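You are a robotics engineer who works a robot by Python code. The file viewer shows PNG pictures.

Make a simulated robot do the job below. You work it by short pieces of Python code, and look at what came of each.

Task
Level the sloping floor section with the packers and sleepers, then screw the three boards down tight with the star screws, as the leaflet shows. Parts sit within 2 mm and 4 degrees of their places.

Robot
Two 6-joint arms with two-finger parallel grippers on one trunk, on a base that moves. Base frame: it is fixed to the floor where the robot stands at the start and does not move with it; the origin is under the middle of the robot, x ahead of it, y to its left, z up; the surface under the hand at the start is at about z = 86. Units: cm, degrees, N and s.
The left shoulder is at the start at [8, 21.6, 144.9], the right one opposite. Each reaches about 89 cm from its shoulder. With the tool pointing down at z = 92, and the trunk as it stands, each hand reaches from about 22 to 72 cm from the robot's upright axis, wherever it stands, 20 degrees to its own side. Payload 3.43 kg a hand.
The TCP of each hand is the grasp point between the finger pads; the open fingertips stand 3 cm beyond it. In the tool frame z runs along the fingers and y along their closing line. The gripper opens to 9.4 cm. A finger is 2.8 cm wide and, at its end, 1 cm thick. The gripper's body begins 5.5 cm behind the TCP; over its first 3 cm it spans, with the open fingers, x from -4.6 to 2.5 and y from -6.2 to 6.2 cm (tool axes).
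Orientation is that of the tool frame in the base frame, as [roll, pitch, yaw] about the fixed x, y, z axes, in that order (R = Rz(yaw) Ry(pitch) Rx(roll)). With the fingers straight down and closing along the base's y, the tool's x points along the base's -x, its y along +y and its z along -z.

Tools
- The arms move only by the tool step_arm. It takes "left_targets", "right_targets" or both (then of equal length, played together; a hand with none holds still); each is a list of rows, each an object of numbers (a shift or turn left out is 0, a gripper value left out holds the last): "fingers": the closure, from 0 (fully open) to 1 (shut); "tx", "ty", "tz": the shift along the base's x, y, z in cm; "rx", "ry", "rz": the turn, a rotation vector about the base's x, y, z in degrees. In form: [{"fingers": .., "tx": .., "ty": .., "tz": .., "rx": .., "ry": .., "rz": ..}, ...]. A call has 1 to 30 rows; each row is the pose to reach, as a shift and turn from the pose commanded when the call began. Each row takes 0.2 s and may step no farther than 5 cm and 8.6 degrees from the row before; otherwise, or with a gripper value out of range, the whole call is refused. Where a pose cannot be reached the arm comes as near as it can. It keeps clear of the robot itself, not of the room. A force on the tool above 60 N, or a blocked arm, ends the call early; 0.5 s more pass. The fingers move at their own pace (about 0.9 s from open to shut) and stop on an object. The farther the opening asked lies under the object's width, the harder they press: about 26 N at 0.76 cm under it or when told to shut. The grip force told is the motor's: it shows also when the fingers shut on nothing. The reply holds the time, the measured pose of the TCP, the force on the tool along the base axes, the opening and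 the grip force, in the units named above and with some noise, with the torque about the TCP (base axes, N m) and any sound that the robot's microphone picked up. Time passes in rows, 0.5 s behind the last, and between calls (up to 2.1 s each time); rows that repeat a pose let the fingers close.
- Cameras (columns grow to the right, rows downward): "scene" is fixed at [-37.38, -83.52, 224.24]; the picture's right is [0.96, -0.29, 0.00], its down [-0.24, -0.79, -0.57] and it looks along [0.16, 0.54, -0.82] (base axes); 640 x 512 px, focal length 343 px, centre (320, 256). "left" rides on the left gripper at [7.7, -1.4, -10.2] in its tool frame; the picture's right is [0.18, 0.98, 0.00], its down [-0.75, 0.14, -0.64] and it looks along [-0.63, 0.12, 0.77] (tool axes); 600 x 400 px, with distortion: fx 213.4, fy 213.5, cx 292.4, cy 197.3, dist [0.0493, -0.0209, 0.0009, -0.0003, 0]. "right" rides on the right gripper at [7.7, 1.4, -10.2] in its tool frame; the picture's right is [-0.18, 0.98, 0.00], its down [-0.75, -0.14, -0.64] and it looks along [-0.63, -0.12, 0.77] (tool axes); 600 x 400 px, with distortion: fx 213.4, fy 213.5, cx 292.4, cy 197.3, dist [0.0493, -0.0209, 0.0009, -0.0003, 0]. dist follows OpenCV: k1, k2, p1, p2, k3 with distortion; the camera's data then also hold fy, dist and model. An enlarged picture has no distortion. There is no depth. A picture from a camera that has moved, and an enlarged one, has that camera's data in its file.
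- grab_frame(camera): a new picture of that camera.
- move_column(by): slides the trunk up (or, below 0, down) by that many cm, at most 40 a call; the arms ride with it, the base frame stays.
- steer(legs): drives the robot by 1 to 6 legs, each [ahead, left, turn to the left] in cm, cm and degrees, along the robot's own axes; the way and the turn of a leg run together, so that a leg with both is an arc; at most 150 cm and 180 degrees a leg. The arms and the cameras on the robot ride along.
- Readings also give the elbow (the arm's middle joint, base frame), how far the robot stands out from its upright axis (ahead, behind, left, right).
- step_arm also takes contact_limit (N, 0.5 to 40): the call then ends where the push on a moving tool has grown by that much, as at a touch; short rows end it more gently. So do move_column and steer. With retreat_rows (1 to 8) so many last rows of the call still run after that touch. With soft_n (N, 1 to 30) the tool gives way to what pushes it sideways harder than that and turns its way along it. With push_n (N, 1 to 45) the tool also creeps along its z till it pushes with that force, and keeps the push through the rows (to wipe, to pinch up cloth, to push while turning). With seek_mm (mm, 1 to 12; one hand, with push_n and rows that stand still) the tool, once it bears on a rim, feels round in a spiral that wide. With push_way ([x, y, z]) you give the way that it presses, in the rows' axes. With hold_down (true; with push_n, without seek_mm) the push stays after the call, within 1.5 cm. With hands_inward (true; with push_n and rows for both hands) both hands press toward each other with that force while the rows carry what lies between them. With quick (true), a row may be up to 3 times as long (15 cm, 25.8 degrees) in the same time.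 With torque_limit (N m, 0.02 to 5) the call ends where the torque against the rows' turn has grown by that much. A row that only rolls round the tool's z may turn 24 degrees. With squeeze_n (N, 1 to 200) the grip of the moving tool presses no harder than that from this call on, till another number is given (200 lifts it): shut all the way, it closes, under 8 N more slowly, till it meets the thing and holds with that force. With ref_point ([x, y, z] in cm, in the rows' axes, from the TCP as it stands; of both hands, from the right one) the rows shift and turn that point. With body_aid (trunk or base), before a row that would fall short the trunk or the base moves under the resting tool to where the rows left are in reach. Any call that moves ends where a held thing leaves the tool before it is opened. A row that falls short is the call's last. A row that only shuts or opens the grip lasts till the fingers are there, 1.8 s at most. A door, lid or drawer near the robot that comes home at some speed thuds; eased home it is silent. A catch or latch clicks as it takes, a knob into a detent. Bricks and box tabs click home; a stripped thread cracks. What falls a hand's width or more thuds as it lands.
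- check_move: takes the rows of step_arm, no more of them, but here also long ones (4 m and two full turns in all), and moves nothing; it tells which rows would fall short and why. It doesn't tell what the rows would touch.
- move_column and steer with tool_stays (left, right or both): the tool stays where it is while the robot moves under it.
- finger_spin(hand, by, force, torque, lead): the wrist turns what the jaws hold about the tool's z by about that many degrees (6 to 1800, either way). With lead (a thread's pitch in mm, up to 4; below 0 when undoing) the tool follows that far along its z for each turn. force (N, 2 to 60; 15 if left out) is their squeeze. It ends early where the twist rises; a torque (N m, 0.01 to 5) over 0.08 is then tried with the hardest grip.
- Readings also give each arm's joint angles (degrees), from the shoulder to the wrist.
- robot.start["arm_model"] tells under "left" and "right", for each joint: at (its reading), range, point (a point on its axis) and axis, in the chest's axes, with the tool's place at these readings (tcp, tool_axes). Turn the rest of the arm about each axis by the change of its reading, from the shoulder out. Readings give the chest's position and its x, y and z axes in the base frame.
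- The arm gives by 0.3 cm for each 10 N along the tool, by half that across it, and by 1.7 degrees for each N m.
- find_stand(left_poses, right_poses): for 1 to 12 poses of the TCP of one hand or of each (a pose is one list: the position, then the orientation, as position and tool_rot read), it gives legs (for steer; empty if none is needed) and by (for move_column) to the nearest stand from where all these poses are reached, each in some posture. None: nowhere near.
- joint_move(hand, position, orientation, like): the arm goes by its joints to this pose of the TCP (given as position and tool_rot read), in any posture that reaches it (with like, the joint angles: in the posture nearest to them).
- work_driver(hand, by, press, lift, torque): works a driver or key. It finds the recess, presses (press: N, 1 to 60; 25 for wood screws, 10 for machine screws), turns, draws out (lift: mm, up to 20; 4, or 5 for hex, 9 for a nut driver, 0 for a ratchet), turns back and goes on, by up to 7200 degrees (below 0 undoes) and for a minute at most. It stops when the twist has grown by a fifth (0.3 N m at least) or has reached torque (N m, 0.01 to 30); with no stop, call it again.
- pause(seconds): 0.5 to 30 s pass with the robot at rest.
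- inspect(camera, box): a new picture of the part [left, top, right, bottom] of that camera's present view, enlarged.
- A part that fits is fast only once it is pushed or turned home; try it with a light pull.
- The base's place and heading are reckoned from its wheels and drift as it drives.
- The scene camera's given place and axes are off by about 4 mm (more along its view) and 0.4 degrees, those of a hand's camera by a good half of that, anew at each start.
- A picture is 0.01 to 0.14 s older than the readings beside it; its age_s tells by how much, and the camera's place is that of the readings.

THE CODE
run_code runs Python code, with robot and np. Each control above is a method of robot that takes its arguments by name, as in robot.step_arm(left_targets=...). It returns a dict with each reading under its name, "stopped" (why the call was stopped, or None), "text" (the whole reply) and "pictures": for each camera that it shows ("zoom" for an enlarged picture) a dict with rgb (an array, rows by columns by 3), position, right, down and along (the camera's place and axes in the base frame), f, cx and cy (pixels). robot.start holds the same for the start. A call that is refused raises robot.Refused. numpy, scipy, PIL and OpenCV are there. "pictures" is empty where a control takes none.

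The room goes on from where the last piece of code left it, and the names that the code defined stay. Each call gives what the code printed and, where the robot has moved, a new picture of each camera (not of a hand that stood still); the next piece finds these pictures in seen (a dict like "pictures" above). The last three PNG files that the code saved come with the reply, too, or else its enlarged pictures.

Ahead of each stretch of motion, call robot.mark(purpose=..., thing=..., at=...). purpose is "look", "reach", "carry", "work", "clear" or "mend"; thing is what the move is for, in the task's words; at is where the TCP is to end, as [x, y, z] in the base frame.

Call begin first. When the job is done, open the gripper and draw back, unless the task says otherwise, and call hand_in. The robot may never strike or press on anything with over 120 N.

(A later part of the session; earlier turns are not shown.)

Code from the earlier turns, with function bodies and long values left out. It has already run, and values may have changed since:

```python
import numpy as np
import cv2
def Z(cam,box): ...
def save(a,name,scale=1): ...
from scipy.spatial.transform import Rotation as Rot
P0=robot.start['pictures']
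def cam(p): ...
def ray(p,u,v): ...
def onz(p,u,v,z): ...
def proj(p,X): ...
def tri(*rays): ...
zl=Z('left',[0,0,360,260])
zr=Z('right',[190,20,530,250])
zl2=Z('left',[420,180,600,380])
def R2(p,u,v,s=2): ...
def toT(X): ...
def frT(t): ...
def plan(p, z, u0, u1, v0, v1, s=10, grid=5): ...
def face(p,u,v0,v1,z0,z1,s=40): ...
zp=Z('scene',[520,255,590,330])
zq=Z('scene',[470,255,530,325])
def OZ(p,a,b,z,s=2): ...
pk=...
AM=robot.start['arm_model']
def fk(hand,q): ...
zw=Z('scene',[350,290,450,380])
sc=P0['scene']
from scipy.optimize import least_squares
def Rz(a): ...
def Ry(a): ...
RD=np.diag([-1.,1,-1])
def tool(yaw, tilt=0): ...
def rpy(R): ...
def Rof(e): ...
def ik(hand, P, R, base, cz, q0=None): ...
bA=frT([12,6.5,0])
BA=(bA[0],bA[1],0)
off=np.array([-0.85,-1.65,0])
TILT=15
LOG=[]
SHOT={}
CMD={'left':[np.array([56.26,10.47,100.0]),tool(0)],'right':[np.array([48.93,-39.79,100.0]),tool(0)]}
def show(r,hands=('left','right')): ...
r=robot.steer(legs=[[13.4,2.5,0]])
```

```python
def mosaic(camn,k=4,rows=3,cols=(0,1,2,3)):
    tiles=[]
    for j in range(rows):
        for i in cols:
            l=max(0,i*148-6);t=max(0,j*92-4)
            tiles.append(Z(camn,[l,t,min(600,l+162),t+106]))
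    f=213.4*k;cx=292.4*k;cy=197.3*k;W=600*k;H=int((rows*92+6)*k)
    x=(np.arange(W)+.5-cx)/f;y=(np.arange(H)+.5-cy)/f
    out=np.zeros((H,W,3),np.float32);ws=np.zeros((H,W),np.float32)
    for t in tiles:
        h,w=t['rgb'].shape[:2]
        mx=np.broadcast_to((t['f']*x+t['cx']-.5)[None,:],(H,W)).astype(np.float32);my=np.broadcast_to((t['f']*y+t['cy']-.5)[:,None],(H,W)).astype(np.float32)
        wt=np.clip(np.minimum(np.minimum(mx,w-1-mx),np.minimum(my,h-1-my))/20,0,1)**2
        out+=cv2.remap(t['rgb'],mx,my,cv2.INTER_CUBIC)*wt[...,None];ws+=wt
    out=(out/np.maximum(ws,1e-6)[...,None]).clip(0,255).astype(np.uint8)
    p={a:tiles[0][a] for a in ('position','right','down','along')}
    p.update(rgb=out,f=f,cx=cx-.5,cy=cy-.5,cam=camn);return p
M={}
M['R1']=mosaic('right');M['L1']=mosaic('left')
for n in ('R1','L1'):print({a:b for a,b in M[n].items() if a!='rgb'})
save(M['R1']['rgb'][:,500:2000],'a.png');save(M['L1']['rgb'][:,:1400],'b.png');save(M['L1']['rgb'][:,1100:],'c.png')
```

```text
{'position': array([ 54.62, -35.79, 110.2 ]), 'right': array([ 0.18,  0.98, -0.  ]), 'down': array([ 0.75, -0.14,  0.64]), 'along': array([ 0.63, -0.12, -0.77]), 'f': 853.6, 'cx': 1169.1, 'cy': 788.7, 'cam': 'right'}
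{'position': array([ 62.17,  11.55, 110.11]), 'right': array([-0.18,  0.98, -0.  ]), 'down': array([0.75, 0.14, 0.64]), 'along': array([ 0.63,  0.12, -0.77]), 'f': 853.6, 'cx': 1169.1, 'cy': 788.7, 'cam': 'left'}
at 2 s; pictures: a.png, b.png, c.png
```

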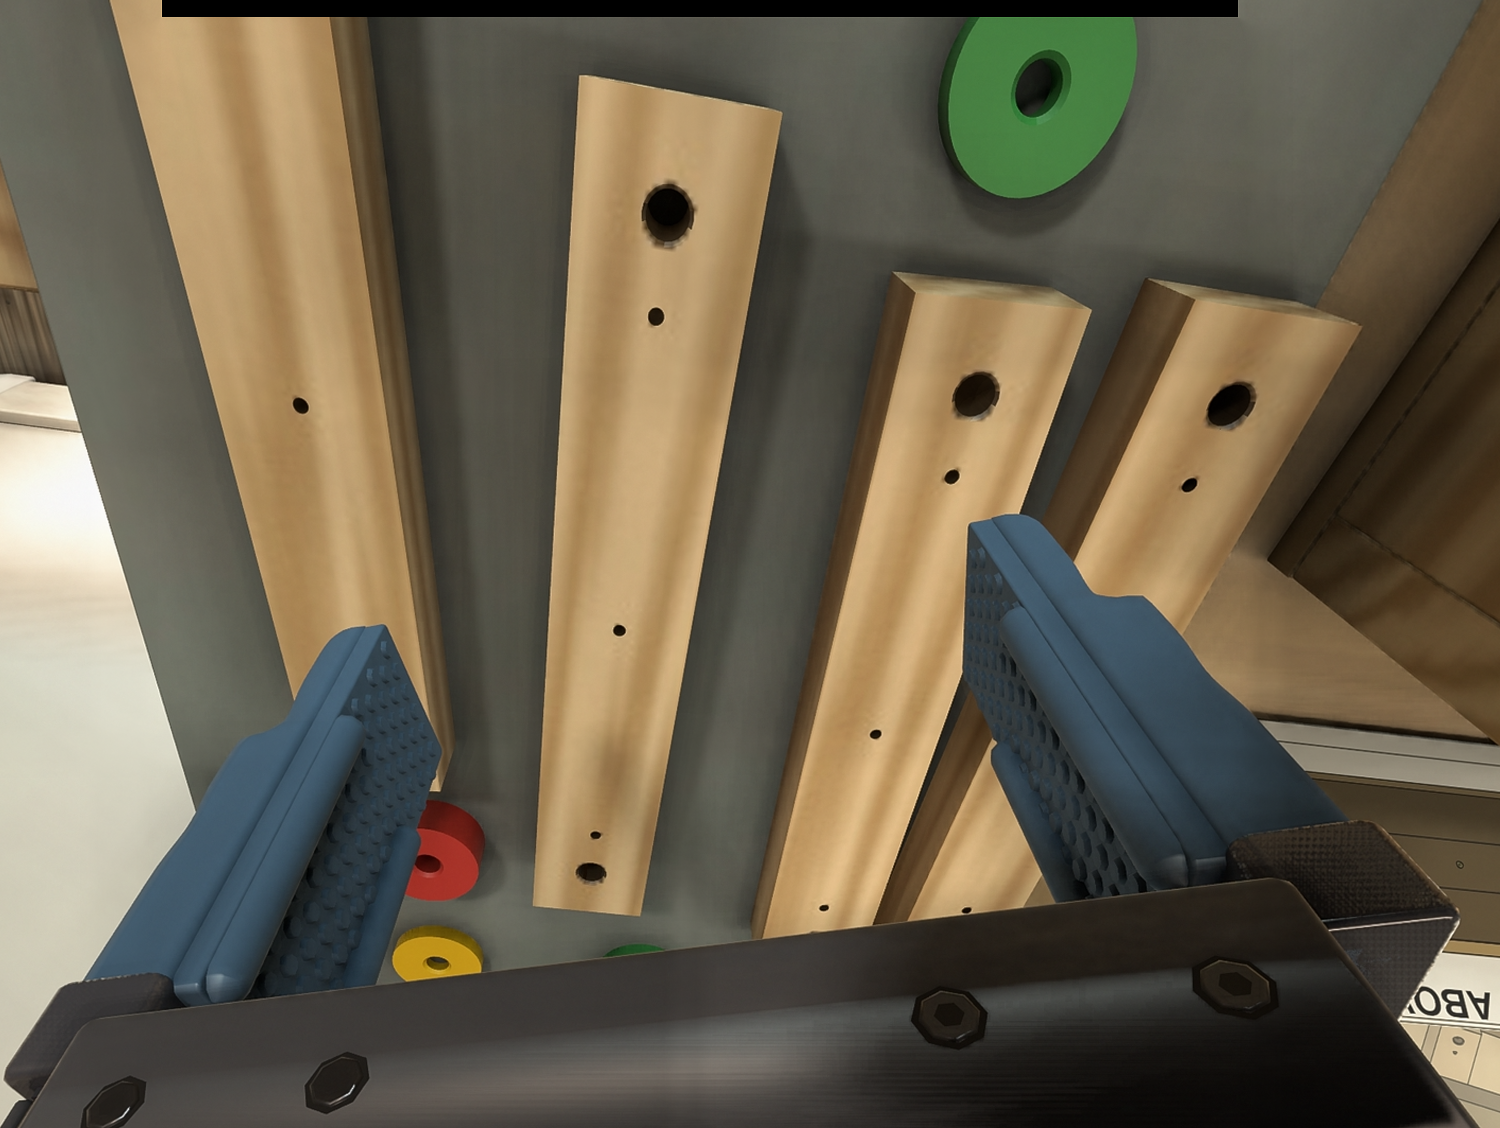

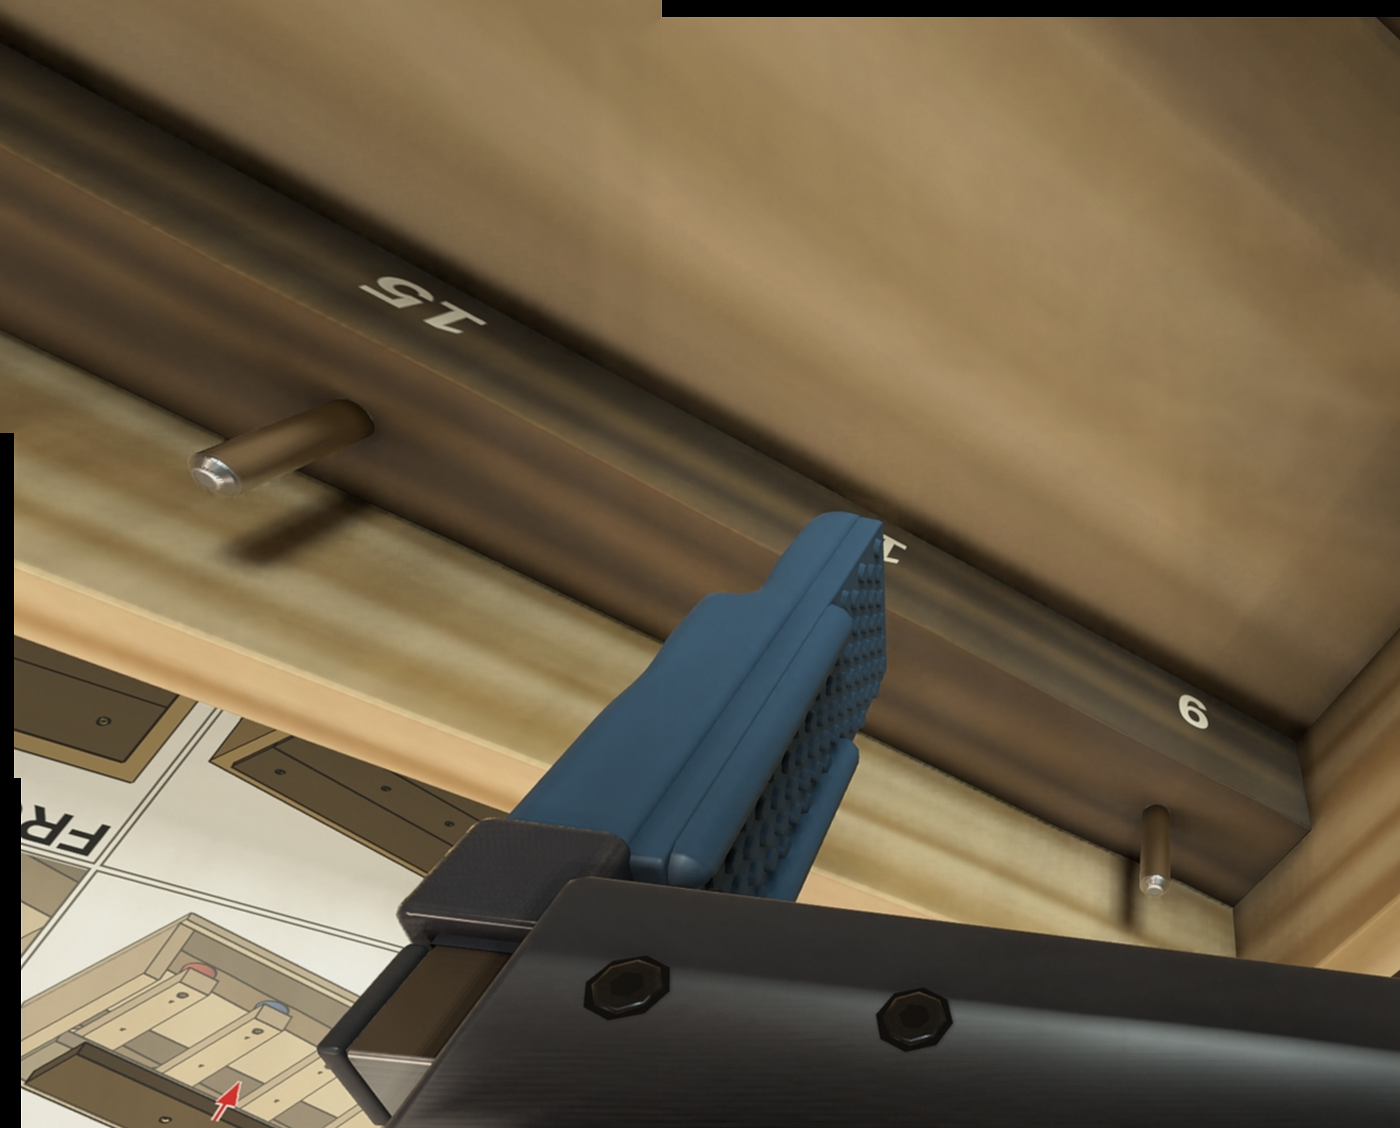

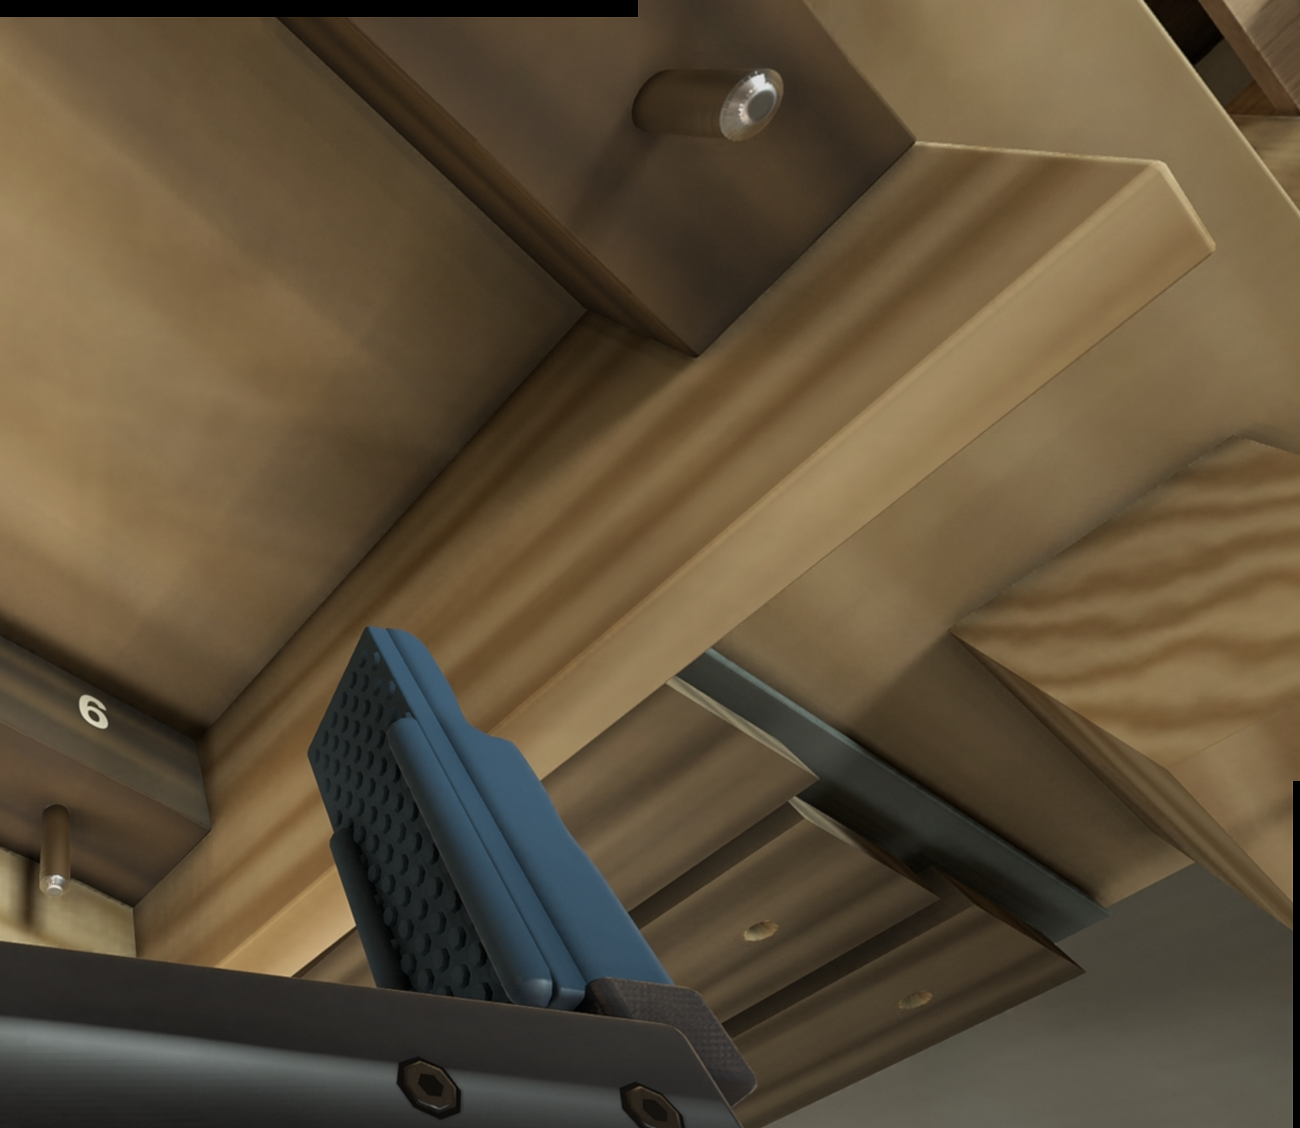

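```python
CAMP={'right':np.array([7.7,1.4,-10.2]),'left':np.array([7.7,-1.4,-10.2])}
p=M['R1'];Rt=Rof(r['right_tool_rot']);Pt=np.array(r['right_position'])
o,Rc=cam(p);print('cam in tool',Rt.T@(o-Pt),'\n',np.round(Rc@Rt,4).tolist())
def intool(p,u,v,Pt,Rt,axis,val):
    o,d=ray(p,u,v);o=Rt.T@(o-Pt);d=Rt.T@d;return o+d*(val-o[axis])/d[axis]
for nm,(a,b,y) in dict(Lnear=(385,626,-4.695),Lfar=(442,752,-4.695),Rnear=(968,523,4.695),Rfar=(963,668,4.695)).items():
    print(nm,intool(p,a+500,b,Pt,Rt,1,y))
for nm,(a,b,x) in dict(tipout=(1030,518,1.2),step1=(1093,595,1.25),step2=(1143,596,1.25),s3=(1215,690,1.25),s4=(1345,820,1.25),rib=(1012,608,1.3)).items():
    print(nm,intool(p,a+500,b,Pt,Rt,0,x))
print('s2 hole',tri(ray(p,668+500,214),R2(zr,514,559)))
print('s2 pilot',tri(ray(p,656+500,316),R2(zr,500,601)))
print('s1 midpilot',tri(ray(p,300+500,405),R2(zr,277,638)))
print('s2 corner',tri(ray(p,581+500,75),R2(zr,471,505)),tri(ray(p,782+500,112),R2(zr,585,519)))
print('s3 pilot',tri(ray(p,952+500,476),R2(zr,672,669)))
print('s3 bottom corner',tri(ray(p,893+500,272),R2(zr,640,551)))
```

```text
cam in tool [  7.82   1.65 -10.2 ] 
 [[-0.1824, 0.9832, 0.0015], [-0.7539, -0.1389, -0.6421], [-0.631, -0.1183, 0.7666]]
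Lnear [ 1.36 -4.7   3.25]
Lfar [-1.51 -4.69  3.27]
Rnear [2.61 4.7  0.75]
Rfar [0.36 4.7  0.71]
tipout [1.2  6.47 3.51]
step1 [1.25 6.44 0.7 ]
step2 [1.25 7.01 0.47]
s3 [ 1.25  6.88 -1.82]
s4 [ 1.25  7.01 -4.11]
rib [1.3  5.31 0.61]
s2 hole (array([ 56.7 , -36.31,  89.76]), [0.07081794925006099, 0.07081794925005636])
s2 pilot (array([ 58.43, -36.9 ,  89.78]), [0.08036672842720805, 0.08036672842718545])
s1 midpilot (array([ 58.72, -45.19,  89.71]), [0.04415750602376121, 0.044157506023756565])
s2 corner (array([ 54.31, -37.51,  89.72]), [0.09064974452780346, 0.0906497445277984]) (array([ 55.52, -33.92,  89.76]), [0.0834965008551423, 0.0834965008551381])
s3 pilot (array([ 63.05, -30.65,  89.8 ]), [0.0987021813977977, 0.09870218139780265])
s3 bottom corner (array([ 58.97, -31.44,  87.46]), [0.04062271270770224, 0.040622712707717314])
at 2 s; pictures: none, as the robot has not moved
```

```python
def crops(p,pts,h=40,s=4,cols=4,marks=None):
    ims=[]
    for i,(u,v) in enumerate(pts):
        u0=int(round(u))-h;v0=int(round(v))-h
        Mx=np.array([[s,0,-s*u0+(s-1)/2],[0,s,-s*v0+(s-1)/2]],float)
        im=cv2.warpAffine(p['rgb'],Mx,(2*h*s,2*h*s),flags=cv2.INTER_CUBIC)
        c=(int(round(s*(u-u0)+(s-1)/2)),int(round(s*(v-v0)+(s-1)/2)))
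        for dx,dy in ((1,0),(-1,0),(0,1),(0,-1)): cv2.line(im,(c[0]+4*dx,c[1]+4*dy),(c[0]+12*dx,c[1]+12*dy),(255,0,255),1)
        if marks is not None:
            for q in marks:
                cv2.circle(im,(int(round(s*(q[0]-u0)+(s-1)/2)),int(round(s*(q[1]-v0)+(s-1)/2))),1,(0,255,255),-1)
        cv2.putText(im,'%d: %.1f,%.1f'%(i,u,v),(3,14),0,0.45,(255,255,0),1)
        ims.append(im)
    while len(ims)%cols: ims.append(np.zeros_like(ims[0]))
    return np.vstack([np.hstack(ims[i:i+cols]) for i in range(0,len(ims),cols)])
a=crops(M['R1'],[(885,626),(942,752),(1468,523),(1463,668)]);b=crops(M['L1'],[(881,521),(886,668),(1467,628),(1408,753)])
save(np.vstack([a,b]),'a.png')
```

```text
at 2 s; pictures: a.png
```

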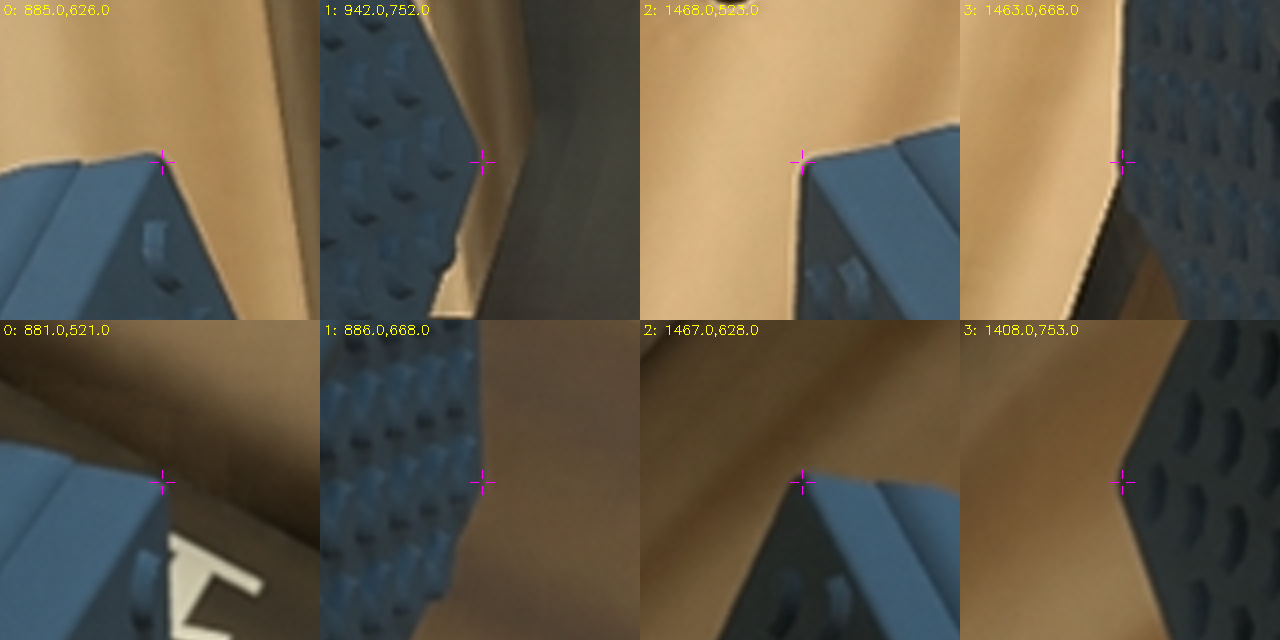

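```python
def nomR(hand):
    a=np.radians(10.5 if hand=='right' else -10.5);t=np.radians(39.95)
    rad=np.array([np.cos(a),np.sin(a),0]);right=np.array([-np.sin(a),np.cos(a),0]);z=np.array([0,0,1.])
    return np.array([right,-np.cos(t)*rad-np.sin(t)*z,-np.sin(t)*rad+np.cos(t)*z])
for h,n in (('right','R1'),('left','L1')):
    print(np.round(cam(M[n])[1]@RD,4).tolist());print(np.round(cam(P0[h])[1]@RD,4).tolist());print(np.round(nomR(h),4).tolist())
FP={'right':[(884.5,624.5),(942,752),(1467.8,522.8),(1462.5,671)],'left':[(882,521),(886.3,670),(1466,626.5),(1407.5,753)]}
for h in FP:
    def f(x):
        Rc=Rot.from_rotvec(np.radians(x[3:6])).as_matrix()@nomR(h);o=CAMP[h]+x[:3];w=x[6]
        X=np.array([[w,-4.695,3],[-w,-4.695,3],[w,4.695,3],[-w,4.695,3]]);c=(X-o)@Rc.T
        q=np.c_[853.6*c[:,0]/c[:,2]+1169.1,853.6*c[:,1]/c[:,2]+788.7]
        return np.r_[((q-np.array(FP[h]))/1.0).ravel(),x[:3]/.3,x[3:6]/.2]
    s=least_squares(f,[0,0,0,0,0,0,1.4]);print(h,s.x,s.fun[:8])
```

```text
[[-0.1841, 0.9829, 0.0018], [-0.7548, -0.1402, -0.6408], [-0.6295, -0.1194, 0.7677]]
[[-0.1855, 0.9826, -0.002], [-0.7538, -0.1436, -0.6412], [-0.6303, -0.1174, 0.7674]]
[[-0.1822, 0.9833, 0.0], [-0.7538, -0.1397, -0.6421], [-0.6314, -0.117, 0.7666]]
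[[0.1834, 0.983, 0.0006], [-0.7549, 0.1412, -0.6404], [-0.6296, 0.117, 0.768]]
[[0.1835, 0.983, -0.0004], [-0.754, 0.1406, -0.6417], [-0.6307, 0.118, 0.767]]
[[0.1822, 0.9833, 0.0], [-0.7538, 0.1397, -0.6421], [-0.6314, 0.117, 0.7666]]
right [-0.38 -0.21  0.67 -0.01  0.04 -0.13  1.34] [ 0.15 -0.01  0.02 -0.33  0.1  -0.01 -0.31  0.31]
left [-0.44  0.04  0.71 -0.03 -0.04  0.33  1.34] [ 0.22  0.7  -0.17  0.19  0.22 -0.68 -0.33 -0.31]
at 2 s; pictures: none, as the robot has not moved
```

```python
CAL={}
for h in FP:
    def f(x):
        Rc=Rot.from_rotvec(np.radians(x[3:6])).as_matrix()@nomR(h);o=CAMP[h]+x[:3];g=x[6];w=1.4
        X=np.array([[w,-g,3],[-w,-g,3],[w,g,3],[-w,g,3]]);c=(X-o)@Rc.T
        q=np.c_[853.6*c[:,0]/c[:,2]+1169.1,853.6*c[:,1]/c[:,2]+788.7]
        return np.r_[((q-np.array(FP[h]))/1.0).ravel(),x[:3]/.15,x[3:6]/.2]
    s=least_squares(f,[0,0,0,0,0,0,4.9]);print(h,s.x,s.fun[:8])
    CAL[h]=[CAMP[h]+s.x[:3],Rot.from_rotvec(np.radians(s.x[3:6])).as_matrix()@nomR(h)]
def posed(p,P,R,hand=None):
    # picture with the camera's place taken from a tool pose and the calibrated mount
    o,Rc=CAL[hand or p['cam']];q=dict(p);A=Rc@R.T
    q.update(position=np.array(P)+R@o,right=A[0],down=A[1],along=A[2]);return q
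def rv(R): return np.degrees(Rot.from_matrix(R).as_rotvec())
def Rv(v): return Rot.from_rotvec(np.radians(v)).as_matrix()
def dense(hand,keys,blend=4):
    P0_,R0_=CMD[hand]
    K=[np.zeros(6)]+[np.r_[np.array(k[0])-P0_,rv(k[1]@R0_.T)] for k in keys]
    w=np.array([1,1,1,.58,.58,.58]);pts=[K[0]]
    for i in range(1,len(K)-1):
        a,b,c=K[i-1],K[i],K[i+1];la=np.linalg.norm((b-a)*w);lc=np.linalg.norm((c-b)*w)
        bl=blend[i-1] if isinstance(blend,(list,tuple)) else blend
        s=b+(a-b)*min(bl/max(la,1e-6),.5);e=b+(c-b)*min(bl/max(lc,1e-6),.5)
        pts+=[pts[-1]+(s-pts[-1])*t for t in np.linspace(0,1,30)[1:]]
        pts+=[(1-t)**2*s+2*t*(1-t)*b+t*t*e for t in np.linspace(0,1,30)[1:]]
    pts+=[pts[-1]+(K[-1]-pts[-1])*t for t in np.linspace(0,1,30)[1:]]
    pts=np.array(pts);d=np.diff(pts,axis=0)
    L=np.r_[0,np.cumsum(np.maximum(np.linalg.norm(d[:,:3],axis=1),.58*np.linalg.norm(d[:,3:],axis=1))+1e-9)]
    return pts,L
def prof(n):
    v=np.minimum(np.minimum((np.arange(n)+.7)/2.2,(n-np.arange(n)-.5)/3.0),1);return np.cumsum(v)/v.sum()
def mkrows(specs,v=4.0,nmin=2):
    # specs: hand -> dict(keys=[(P,R)..], blend=, w=opening or None, wat=fraction of the way)
    D={h:dense(h,s['keys'],s.get('blend',4)) for h,s in specs.items()}
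    n=nmin
    while max(D[h][1][-1]*np.diff(np.r_[0,prof(n)]).max() for h in D)>v: n+=1
    out={}
    for h,(pts,L) in D.items():
        rows=[]
        for fr in prof(n):
            x=[np.interp(fr*L[-1],L,pts[:,j]) for j in range(6)]
            row=dict(zip(('tx','ty','tz','rx','ry','rz'),[round(float(a),4) for a in x]))
            if specs[h].get('w') is not None and fr>=specs[h].get('wat',0): row['fingers']=float(np.clip(1-specs[h]['w']/9.4,0,1))
            rows.append(row)
        out[h+'_targets']=rows
    return out
def rowpose(hand,row):
    return CMD[hand][0]+np.array([row.get(k,0) for k in('tx','ty','tz')]),Rv([row.get(k,0) for k in('rx','ry','rz')])@CMD[hand][1]
HIST=[]
def send(rows,quiet=False,**kw):
    r=robot.step_arm(**rows,**kw);LOG.append(r)
    for h in ('left','right'):
        if h+'_targets' in rows:
            if r['stopped'] is None and not any(k in kw for k in('push_n','soft_n')): CMD[h]=list(rowpose(h,rows[h+'_targets'][-1]))
            else: CMD[h]=[np.array(r[h+'_position'],float),Rof(r[h+'_tool_rot'])];print('CMD reset',h)
    note(r,[h for h in('left','right') if h+'_targets' in rows],quiet)
    return r
BASE=[13.42,2.51,0.0];CZ=[144.86]
def fkb(hand,q):
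    p,R,_=fk(hand,q);Rb=Rz(BASE[2]);return Rb@p+np.array([BASE[0],BASE[1],CZ[0]]),Rb@R
def note(r,hands,quiet=False):
    for h in hands:
        P=np.array(r[h+'_position']);R=Rof(r[h+'_tool_rot']);Pk,Rk=fkb(h,r[h+'_joint angles'])
        HIST.append((h,CMD[h][0].copy(),CMD[h][1].copy(),P,R,Pk,Rk,r['chest position']))
        if not quiet: print(h,'cmdT',toT(CMD[h][0]),'meas-cmd',P-CMD[h][0],rv(R@CMD[h][1].T),'fk-cmd',Pk-CMD[h][0],rv(Rk@CMD[h][1].T),'\n   F',r[h+'_ft_force'],'M',r[h+'_ft_torque'],'w',r[h+'_grip_width'],'gf',r[h+'_grip_force'],'q',r[h+'_joint angles'])
    extra=[l for l in r['text'].split('\n') if l.split(':')[0] not in r or l.startswith('stopped')]
    print('t',r['clock'],'stopped',r['stopped'],'chest',r['chest position'],extra)
def simrows(rows,cz=None):
    for h in ('left','right'):
        if h+'_targets' in rows:
            q=None;worst=99;emax=0;j4=999;ez=999
            for row in rows[h+'_targets']:
                P,R=rowpose(h,row);q,e,m,el=ik(h,P,R,BASE,cz or CZ[0],q);worst=min(worst,m);emax=max(emax,e);j4=min(j4,q[3]);ez=min(ez,el[2])
            print(h,len(rows[h+'_targets']),'rows; margin %.1f err %.2f minJ4 %.0f elbow z %.0f'%(worst,emax,j4,ez),'end q',q.round(),'elbowT',toT(el))
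CMD['left'][0]=np.array([69.70,12.98,99.97]);CMD['right'][0]=np.array([62.37,-37.29,99.99])
# scene offset from sleeper 2
print('scene s2n',OZ(zq,558,541,89.75),'hand',[56.7,-36.31])
p=posed(M['R1'],*CMD['right'])
for nm,(a,b,z) in dict(s2n=(668,214,89.75),s2f=(591,872,89.75),s3n=(976,394,89.75),s4n=(1231,404,89.75),greenN=(1041,87,88.1),red1=(428,863,88.7),yellow=(437,962,87.8),s2c=(533,906,89.75),s1c=(439,791,89.75)).items():
    print(nm,toT(onz(p,a+500,b,z)))
for k,(a,b,t) in dict(red1=(485,699,1.5),yellow=(682,720,.6),white=(534,867,1.8)).items(): print('scene',k,toT(OZ(zp,a,b,87.2+t)))
print('scene s2f',toT(OZ(zq,1184,560,89.75)))
```

```text
right [-0.05 -0.14  0.08 -0.03  0.1  -0.11  4.92] [ 0.09  0.24 -0.21 -0.57  0.14  0.21 -0.17  0.05]
left [-0.08 -0.03  0.07 -0.05 -0.04  0.33  4.94] [ 0.1   0.92 -0.29 -0.08  0.24 -0.46 -0.11 -0.5 ]
scene s2n [ 57.87 -35.36  89.75] hand [56.7, -36.31]
s2n [ 65.29 -17.11  89.75]
s2f [ 84.06 -17.33  89.75]
s3n [67.74 -9.83 89.75]
s4n [67.21 -4.05 89.75]
greenN [62.42 -9.99 88.1 ]
red1 [ 85.42 -23.07  88.7 ]
yellow [ 92.11 -23.24  87.8 ]
s2c [ 86.01 -19.24  89.75]
s1c [ 81.08 -22.28  89.75]
scene red1 [ 86.16 -21.72  88.7 ]
scene yellow [ 92.85 -21.86  87.8 ]
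scene white [ 85.47 -27.67  89.  ]
scene s2f [ 84.75 -15.96  89.75]
at 2 s; pictures: none, as the robot has not moved
```

```python
def tipP(t,R,dz=3.0): return frT(t)-dz*R[:,2]
Rw=tool(-25,15);Pw=tipP([84.74,-29.04,93.5],Rw)
Rl=tool(-66,35);Pl=frT([35,55,118])
rows=mkrows({'right':dict(keys=[(Pw,Rw)],w=4.7),'left':dict(keys=[(CMD['left'][0]+[-3,0,7],tool(-4,12)),(Pl,Rl)],blend=6)})
simrows(rows)
print(robot.check_move(**rows)['text'])
```

```text
left 14 rows; margin -28.3 err 0.00 minJ4 89 elbow z 110 end q [  49.   18.    0.  124.   60. -143.  -66.] elbowT [ 18.66  43.34 111.68]
right 14 rows; margin 2.5 err 0.00 minJ4 62 elbow z 111 end q [ 36.  34.   0.  62.   3. -81. -11.] elbowT [ 48.25 -18.56 116.74]
left hand would fall short: row 5, 6, 7, 8, 9, 10, 11, 12, 13, 14 (row 5: joint 5 at its end (1 is at the shoulder); short by 3.5 cm and 7.0 degrees; no clear posture reaches the last pose from here; it does with the base -30.0 cm ahead and 0.0 to the left; with body_aid the robot looks for a place from which the rows are in reach)
at 2 s; pictures: scene
```

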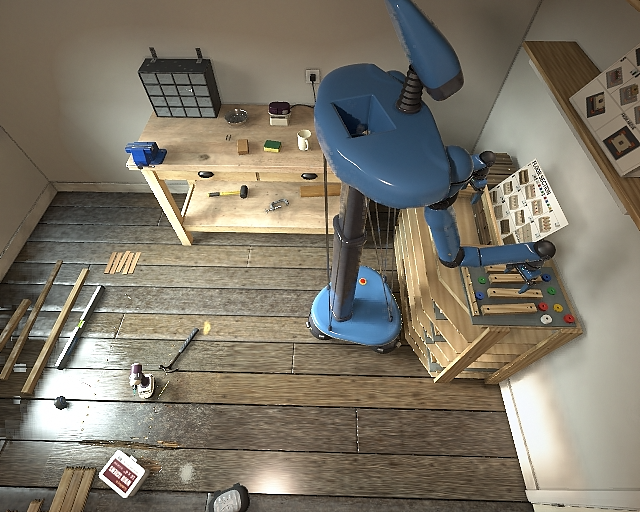

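```python
for yaw,tilt,t in ((-30,25,[33,55,103]),(-45,28,[34,57,102]),(-20,30,[33,56,104])):
    Rl=tool(yaw,tilt);Pl=frT(t)
    rows=mkrows({'right':dict(keys=[(Pw,Rw)],w=4.7),'left':dict(keys=[(CMD['left'][0]+[-3,0.5,5.5],tool(-4,14)),(frT([43,43,104.5]),tool(yaw*.6,tilt)),(Pl,Rl)],blend=6)})
    simrows(rows)
    print(robot.check_move(**rows)['text'])
```

```text
left 13 rows; margin 1.7 err 0.00 minJ4 89 elbow z 108 end q [  49.   -5.    0.  126.   27. -113.  -66.] elbowT [ 13.11  29.98 108.45]
right 13 rows; margin 2.5 err 0.00 minJ4 62 elbow z 111 end q [ 36.  34.   0.  62.   3. -81. -11.] elbowT [ 48.25 -18.56 116.74]
every row is in reach
left 14 rows; margin -1.6 err 0.00 minJ4 89 elbow z 108 end q [  51.    1.    0.  116.   32. -117.  -81.] elbowT [ 14.5   33.57 108.71]
right 14 rows; margin 2.5 err 0.00 minJ4 62 elbow z 111 end q [ 36.  34.   0.  62.   3. -81. -11.] elbowT [ 48.25 -18.56 116.74]
left hand would fall short: row 13, 14 (row 13: joint 5 at its end (1 is at the shoulder); short by 0.8 cm and 1.0 degrees; the last pose is in reach with the trunk moved by 5.0 cm; with body_aid the robot looks for a place from which the rows are in reach)
left 13 rows; margin 4.9 err 0.00 minJ4 89 elbow z 108 end q [  52.   -7.    0.  128.   30. -108.  -59.] elbowT [ 12.75  29.07 108.45]
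right 13 rows; margin 2.5 err 0.00 minJ4 62 elbow z 111 end q [ 36.  34.   0.  62.   3. -81. -11.] elbowT [ 48.25 -18.56 116.74]
every row is in reach
at 2 s; pictures: scene
```

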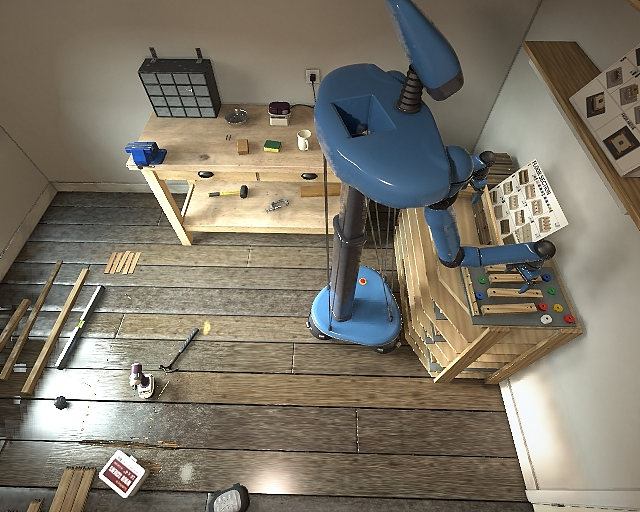

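```python
robot.mark(purpose='reach',thing='white packer',at=Pw.tolist())
r=send(rows)
```

```text
left cmdT [ 33.  56. 104.] meas-cmd [0.04 0.02 0.02] [-0.03 -0.09 -0.2 ] fk-cmd [0.08 0.02 0.03] [-0.11 -0.24 -0.03] 
   F [-0.1, -0.5, 0.4] M [0.03, 0.01, -0.01] w 9.39 gf 0.0 q [51.9, -6.5, 0.0, 127.7, 30.3, -108.3, -58.9]
right cmdT [ 83.97 -28.95  96.4 ] meas-cmd [-0.22  0.23  0.06] [ 0.09 -0.04  0.03] fk-cmd [-0.11  0.18  0.09] [ 0.1  -0.04  0.04] 
   F [0.0, 0.1, 0.5] M [0.0, 0.0, 0.02] w 4.72 gf 0.0 q [35.7, 33.2, 0.0, 62.9, 2.9, -81.4, -10.8]
t 5.5 stopped None chest [13.4, 2.45, 144.84] []
at 5 s; pictures: scene, right, left
```

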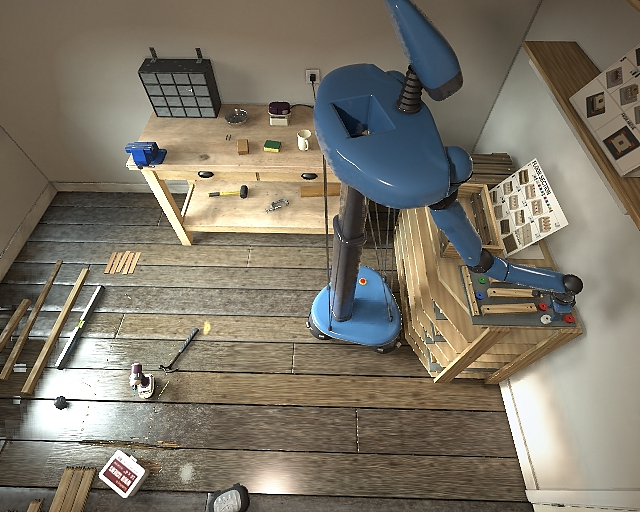

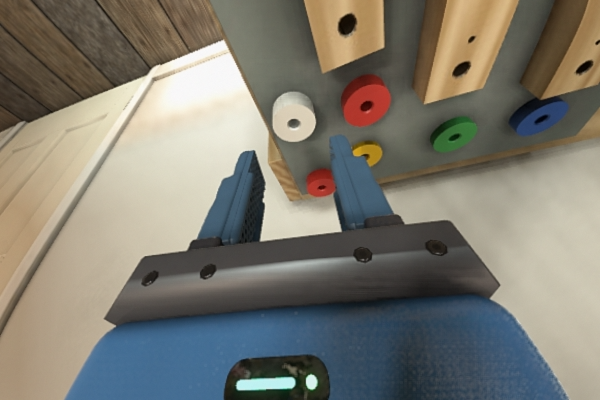

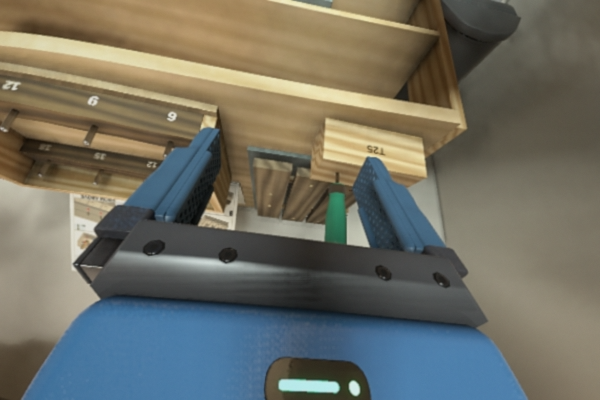

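```python
def camtcp(p):
    # TCP pose implied by the picture's own camera data (nominal mount)
    o,Rc=cam(p);R=Rc.T@nomR(p['cam']);return o-R@np.array([7.67,1.42 if p['cam']=='right' else -1.42,-10.2]),R
def shot(name,hand,**kw):
    m=mosaic(hand,**kw);m['cmd']=[CMD[hand][0].copy(),CMD[hand][1].copy()];m['read']=LOG[-1];M[name]=m
    P,R=camtcp(m);print(name,'pic-cmd',P-CMD[hand][0],rv(R@CMD[hand][1].T));return m
m=shot('R2','right');save(m['rgb'][:900,900:2400],'a.png')
m=shot('L2','left');save(m['rgb'][200:1000,:1800],'b.png')
```

```text
R2 pic-cmd [-0.22  0.15 -0.04] [ 0.19 -0.05 -0.1 ]
L2 pic-cmd [-0.06  0.09 -0.13] [-0.09 -0.19  0.02]
at 5 s; pictures: a.png, b.png
```

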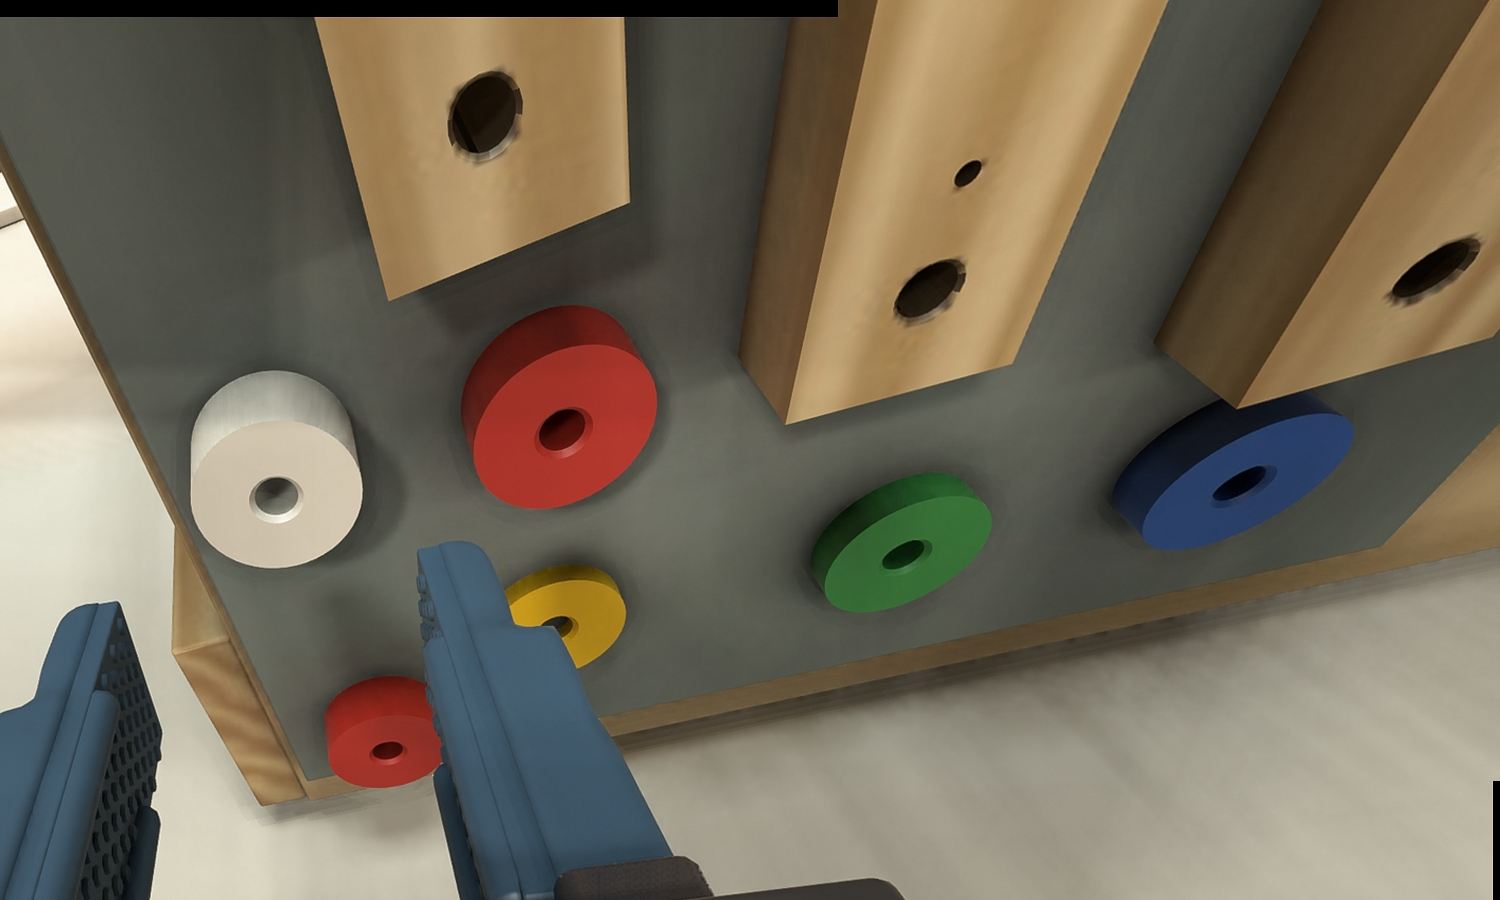

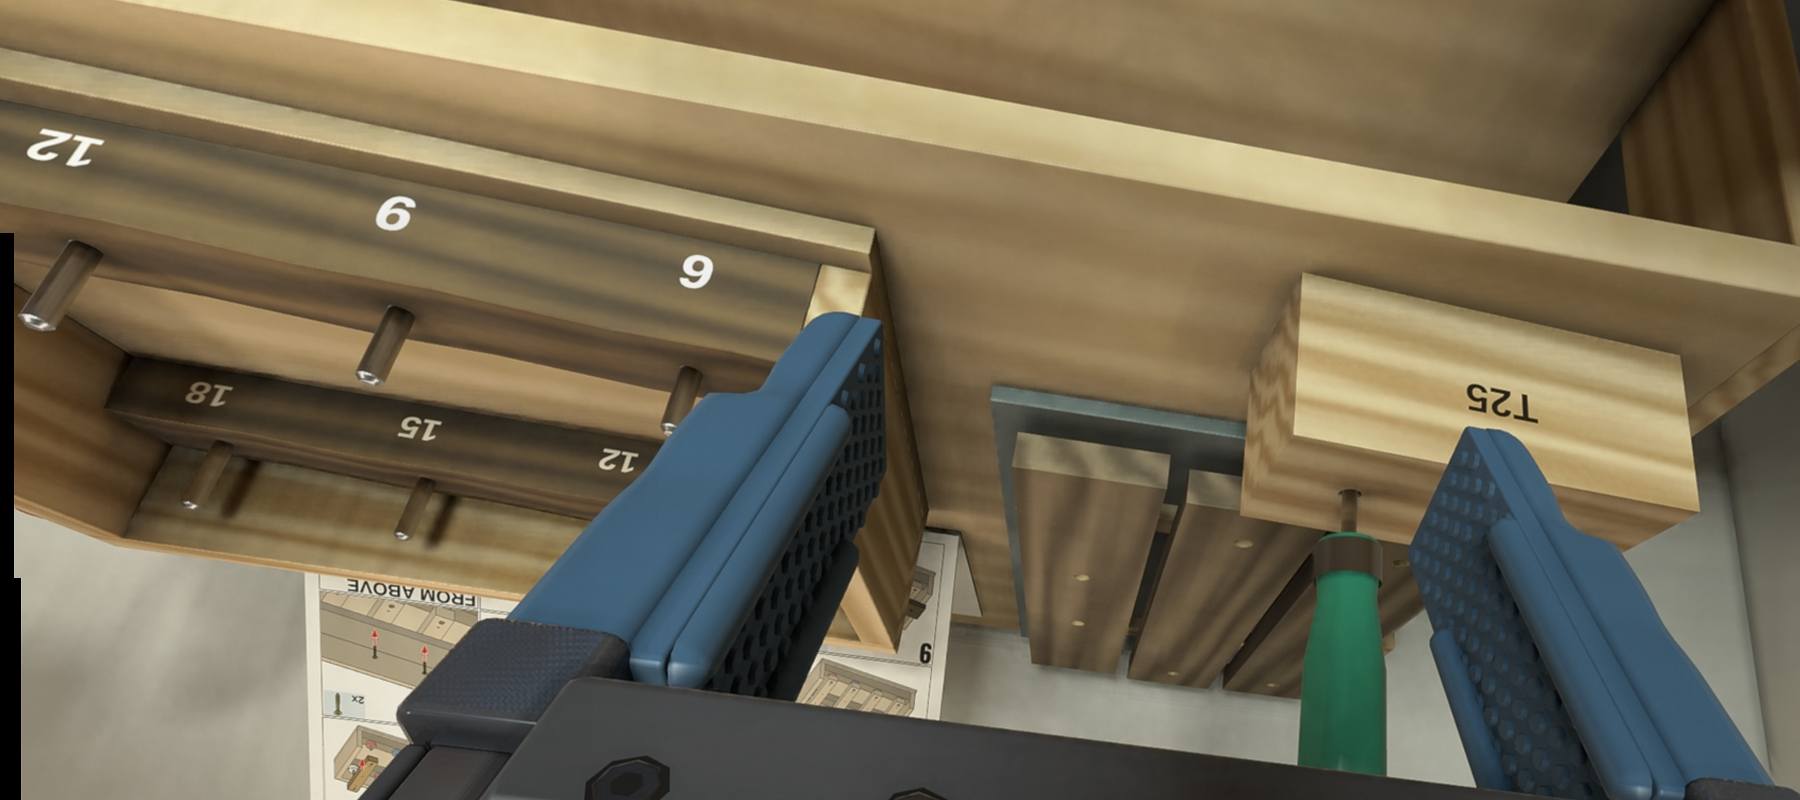

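```python
def best(m):
    h=m['cam'];r=m['read'];L=[camtcp(m),(np.array(r[h+'_position']),Rof(r[h+'_tool_rot'])),m.get('fk') or fkb(h,r[h+'_joint angles'])]
    m['fk']=L[2]
    P=(L[0][0]+L[1][0]+2*L[2][0])/4;R=Rot.from_matrix([L[0][1],L[1][1],L[2][1],L[2][1]]).mean().as_matrix()
    return P,R
def B(n): return posed(M[n],*best(M[n]))
M['R1']['read']=LOG[0];M['L1']['read']=LOG[0]
def TT(*a):
    X,e=tri(*[ray(B(n),u,v) if isinstance(n,str) else ray(n,u,v) for n,u,v in a]);return toT(X),np.array(e)
print('s2f',TT(('R1',1091,872),('R2',930+900,291)))
print('s2 pilot',TT(('R1',1096,835),('R2',968+900,173)))
print('s2c',TT(('R1',1033,906),('R2',787+900,424)),TT(('R1',1140,915),('R2',1013+900,363)))
print('red1',TT(('R1',928,865),('R2',563+900,432)))
print('yellow',TT(('R1',937,963),('R2',556+900,627)))
X=TT(('R1',1033,906),('R2',787+900,424))[0]
for z in (86.8,87,87.2,87.4): print(z,toT(onz(B('R2'),738+900,355,z)))
print('L: f15 tip',TT(('L1',212,476),('L2',404,737)))
print('L: n6 tip',TT(('L1',1100+759,103),('L2',670,633)))
l0=lambda n:posed(SHOT['L0'][n],np.array([56.26,10.47,100.0]),tool(0),'left')
print('L: n9 tip',TT((l0('a'),487,329),('L2',368,580)))
print('L: n12 tip',TT((l0('a'),126,123),('L2',36,524)))
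print('L: f18 tip',TT((l0('b'),137,285),('L2',190,705)))
print('L: wall near-left bottom',TT(('L1',1100+916,142),('L2',795,565)))
print('board3 corner',TT(('L1',1100+818,778),('L2',1169,684)))
print('board hole',TT(('L1',1100+760,930),('L2',1243,744)))
for nm,(a,b) in dict(t1=(1159,161),t2=(1215,246),jt=(916,142),jt2=(697,356),fl=(587,311)).items():
    for z in (96,96.5,97) if nm[0]=='t' else ((90.5,91,91.5) if nm[0]=='j' else (87.5,88)):print(nm,toT(onz(B('L1'),1100+a,b,z)),end='; ')
    print()
```

```text
s2f (array([ 83.74, -17.37,  90.07]), array([0.04, 0.04]))
s2 pilot (array([ 82.03, -17.33,  90.05]), array([0.03, 0.03]))
s2c (array([ 85.53, -19.24,  90.16]), array([0.02, 0.02])) (array([ 85.63, -15.53,  90.07]), array([0.03, 0.03]))
red1 (array([ 85.08, -23.  ,  89.11]), array([0.03, 0.03]))
yellow (array([ 91.36, -23.14,  88.38]), array([0., 0.]))
86.8 [ 86.2  -18.84  86.8 ]
87 [ 86.06 -18.93  87.  ]
87.2 [ 85.92 -19.01  87.2 ]
87.4 [ 85.78 -19.1   87.4 ]
L: f15 tip (array([69.12, 17.3 , 94.21]), array([0.02, 0.02]))
L: n6 tip (array([51.04, 38.82, 94.5 ]), array([0.05, 0.05]))
L: n9 tip (array([50.55, 28.74, 94.42]), array([0.09, 0.09]))
L: n12 tip (array([50.02, 18.64, 94.37]), array([0.09, 0.09]))
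L: f18 tip (array([68.39,  7.35, 94.33]), array([0.14, 0.14]))
L: wall near-left bottom (array([49.35, 43.12, 91.88]), array([0.02, 0.02]))
board3 corner (array([58.88, 57.95, 89.71]), array([0.16, 0.16]))
board hole (array([64.08, 62.73, 89.95]), array([0.07, 0.07]))
t1 [49.32 43.24 96.  ]; t1 [49.54 42.77 96.5 ]; t1 [49.76 42.31 97.  ]; 
t2 [49.41 45.07 96.  ]; t2 [49.62 44.54 96.5 ]; t2 [49.84 44.01 97.  ]; 
jt [48.9  44.13 90.5 ]; jt [49.07 43.77 91.  ]; jt [49.24 43.42 91.5 ]; 
jt2 [53.14 43.83 90.5 ]; jt2 [53.2  43.48 91.  ]; jt2 [53.26 43.13 91.5 ]; 
fl [53.4 42.8 87.5]; fl [53.44 42.52 88.  ];
at 5 s; pictures: none, as the robot has not moved
```

```python
from scipy.ndimage import map_coordinates,gaussian_filter
def circ(C,rad,n=72,R=None):
    a=np.arange(n)*2*np.pi/n;X=np.c_[rad*np.cos(a),rad*np.sin(a),0*a]
    return np.array(C)+(X if R is None else X@R.T)
def overlay(p,items,box=None,s=1):
    if box is None:
        q=np.vstack([proj(p,X) for X in items]);box=[q[:,0].min()-50,q[:,1].min()-50,q[:,0].max()+50,q[:,1].max()+50]
    l,t,r_,b=[int(x) for x in box]
    Mx=np.array([[s,0,-s*l+(s-1)/2],[0,s,-s*t+(s-1)/2]],float)
    im=cv2.warpAffine(p['rgb'],Mx,(int((r_-l)*s),int((b-t)*s)),flags=cv2.INTER_CUBIC)
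    for X in items:
        for q in proj(p,X):
            c=(q-[l,t])*s+(s-1)/2
            if np.all(np.abs(c)<1e5): cv2.circle(im,(int(round(c[0])),int(round(c[1]))),1,(0,255,255),-1)
    return im
def edges(p,C,rad,span=.18,n=72,R=None):
    g=gaussian_filter(p['rgb'].astype(float),(1,1,0)) if '_g' not in p else p['_g'];p['_g']=g
    rs=np.linspace(rad-span,rad+span,41);Q=np.array([proj(p,circ(C,x,n,R)) for x in rs])
    val=np.stack([map_coordinates(g[...,c],[Q[...,1],Q[...,0]],order=1) for c in range(3)],-1)
    gr=np.linalg.norm(val[2:]-val[:-2],axis=-1);i=gr.argmax(0)
    return Q[i+1,np.arange(n)],gr.max(0)
def fitcirc(p,C,rad,span=.18,freez=False,freer=True,it=3):
    C=np.array(C,float)
    for k in range(it):
        q,w=edges(p,C,rad,span if k<it-1 else span/2);D=np.array([ray(p,*x)[1] for x in q]);o=cam(p)[0]
        def f(x):
            z=x[2] if freez else C[2];r_=x[2] if (freer and not freez) else rad
            X=o+D*((z-o[2])/D[:,2])[:,None];return (np.linalg.norm(X[:,:2]-x[:2],axis=1)-r_)*np.minimum(w/np.median(w),1)
        s=least_squares(f,[C[0],C[1],C[2] if freez else rad],loss='cauchy',f_scale=.015)
        C[:2]=s.x[:2]
        if freez:C[2]=s.x[2]
        elif freer: rad=s.x[2]
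    return C,rad,float(np.median(np.abs(s.fun)))
MAT=87.5;TH=dict(white=1.8,red1=1.5,red2=1.5,blueF=1.2,blueN=1.2,greenF=.9,greenN=.9,yellow=.6)
p=B('R2');PK={};its=[]
for k,(a,b) in dict(white=(277,499),red1=(563,433),red2=(387,753),yellow=(556,628),greenF=(904,557),blueF=(1241,486)).items():
    C=onz(p,a+900,b,MAT+TH[k]);C2,rad,e=fitcirc(p,C,1.9);print(k,toT(C),toT(C2),'r %.3f e %.3f'%(rad,e));PK[k]=toT(C2);its+=[circ(C2,rad,36),circ(C2-[0,0,TH[k]],rad,24),circ(C2,.42,12)]
save(overlay(p,its,[1050,250,2300,820]),'a.png')
C2,rad,e=fitcirc(B('R1'),onz(B('R1'),1541,87,MAT+.9),1.9);print(toT(C2),rad,e);PK['greenN']=toT(C2)
```

```text
white [ 84.59 -28.72  89.3 ] [ 84.6  -28.74  89.3 ] r 1.762 e 0.001
red1 [ 85.22 -22.96  89.  ] [ 85.23 -22.96  89.  ] r 1.765 e 0.004
red2 [ 94.27 -28.24  89.  ] [ 94.27 -28.23  89.  ] r 1.751 e 0.007
yellow [ 91.72 -23.09  88.1 ] [ 91.94 -23.23  88.1 ] r 1.920 e 0.010
greenF [ 91.89 -14.9   88.4 ] [ 91.92 -14.87  88.4 ] r 1.766 e 0.005
blueF [91.89 -8.22 88.7 ] [91.92 -8.18 88.7 ] r 1.768 e 0.005
[ 62.38 -10.12  88.4 ] 1.7835493736324268 0.0011590234982290504
at 5 s; pictures: a.png
```

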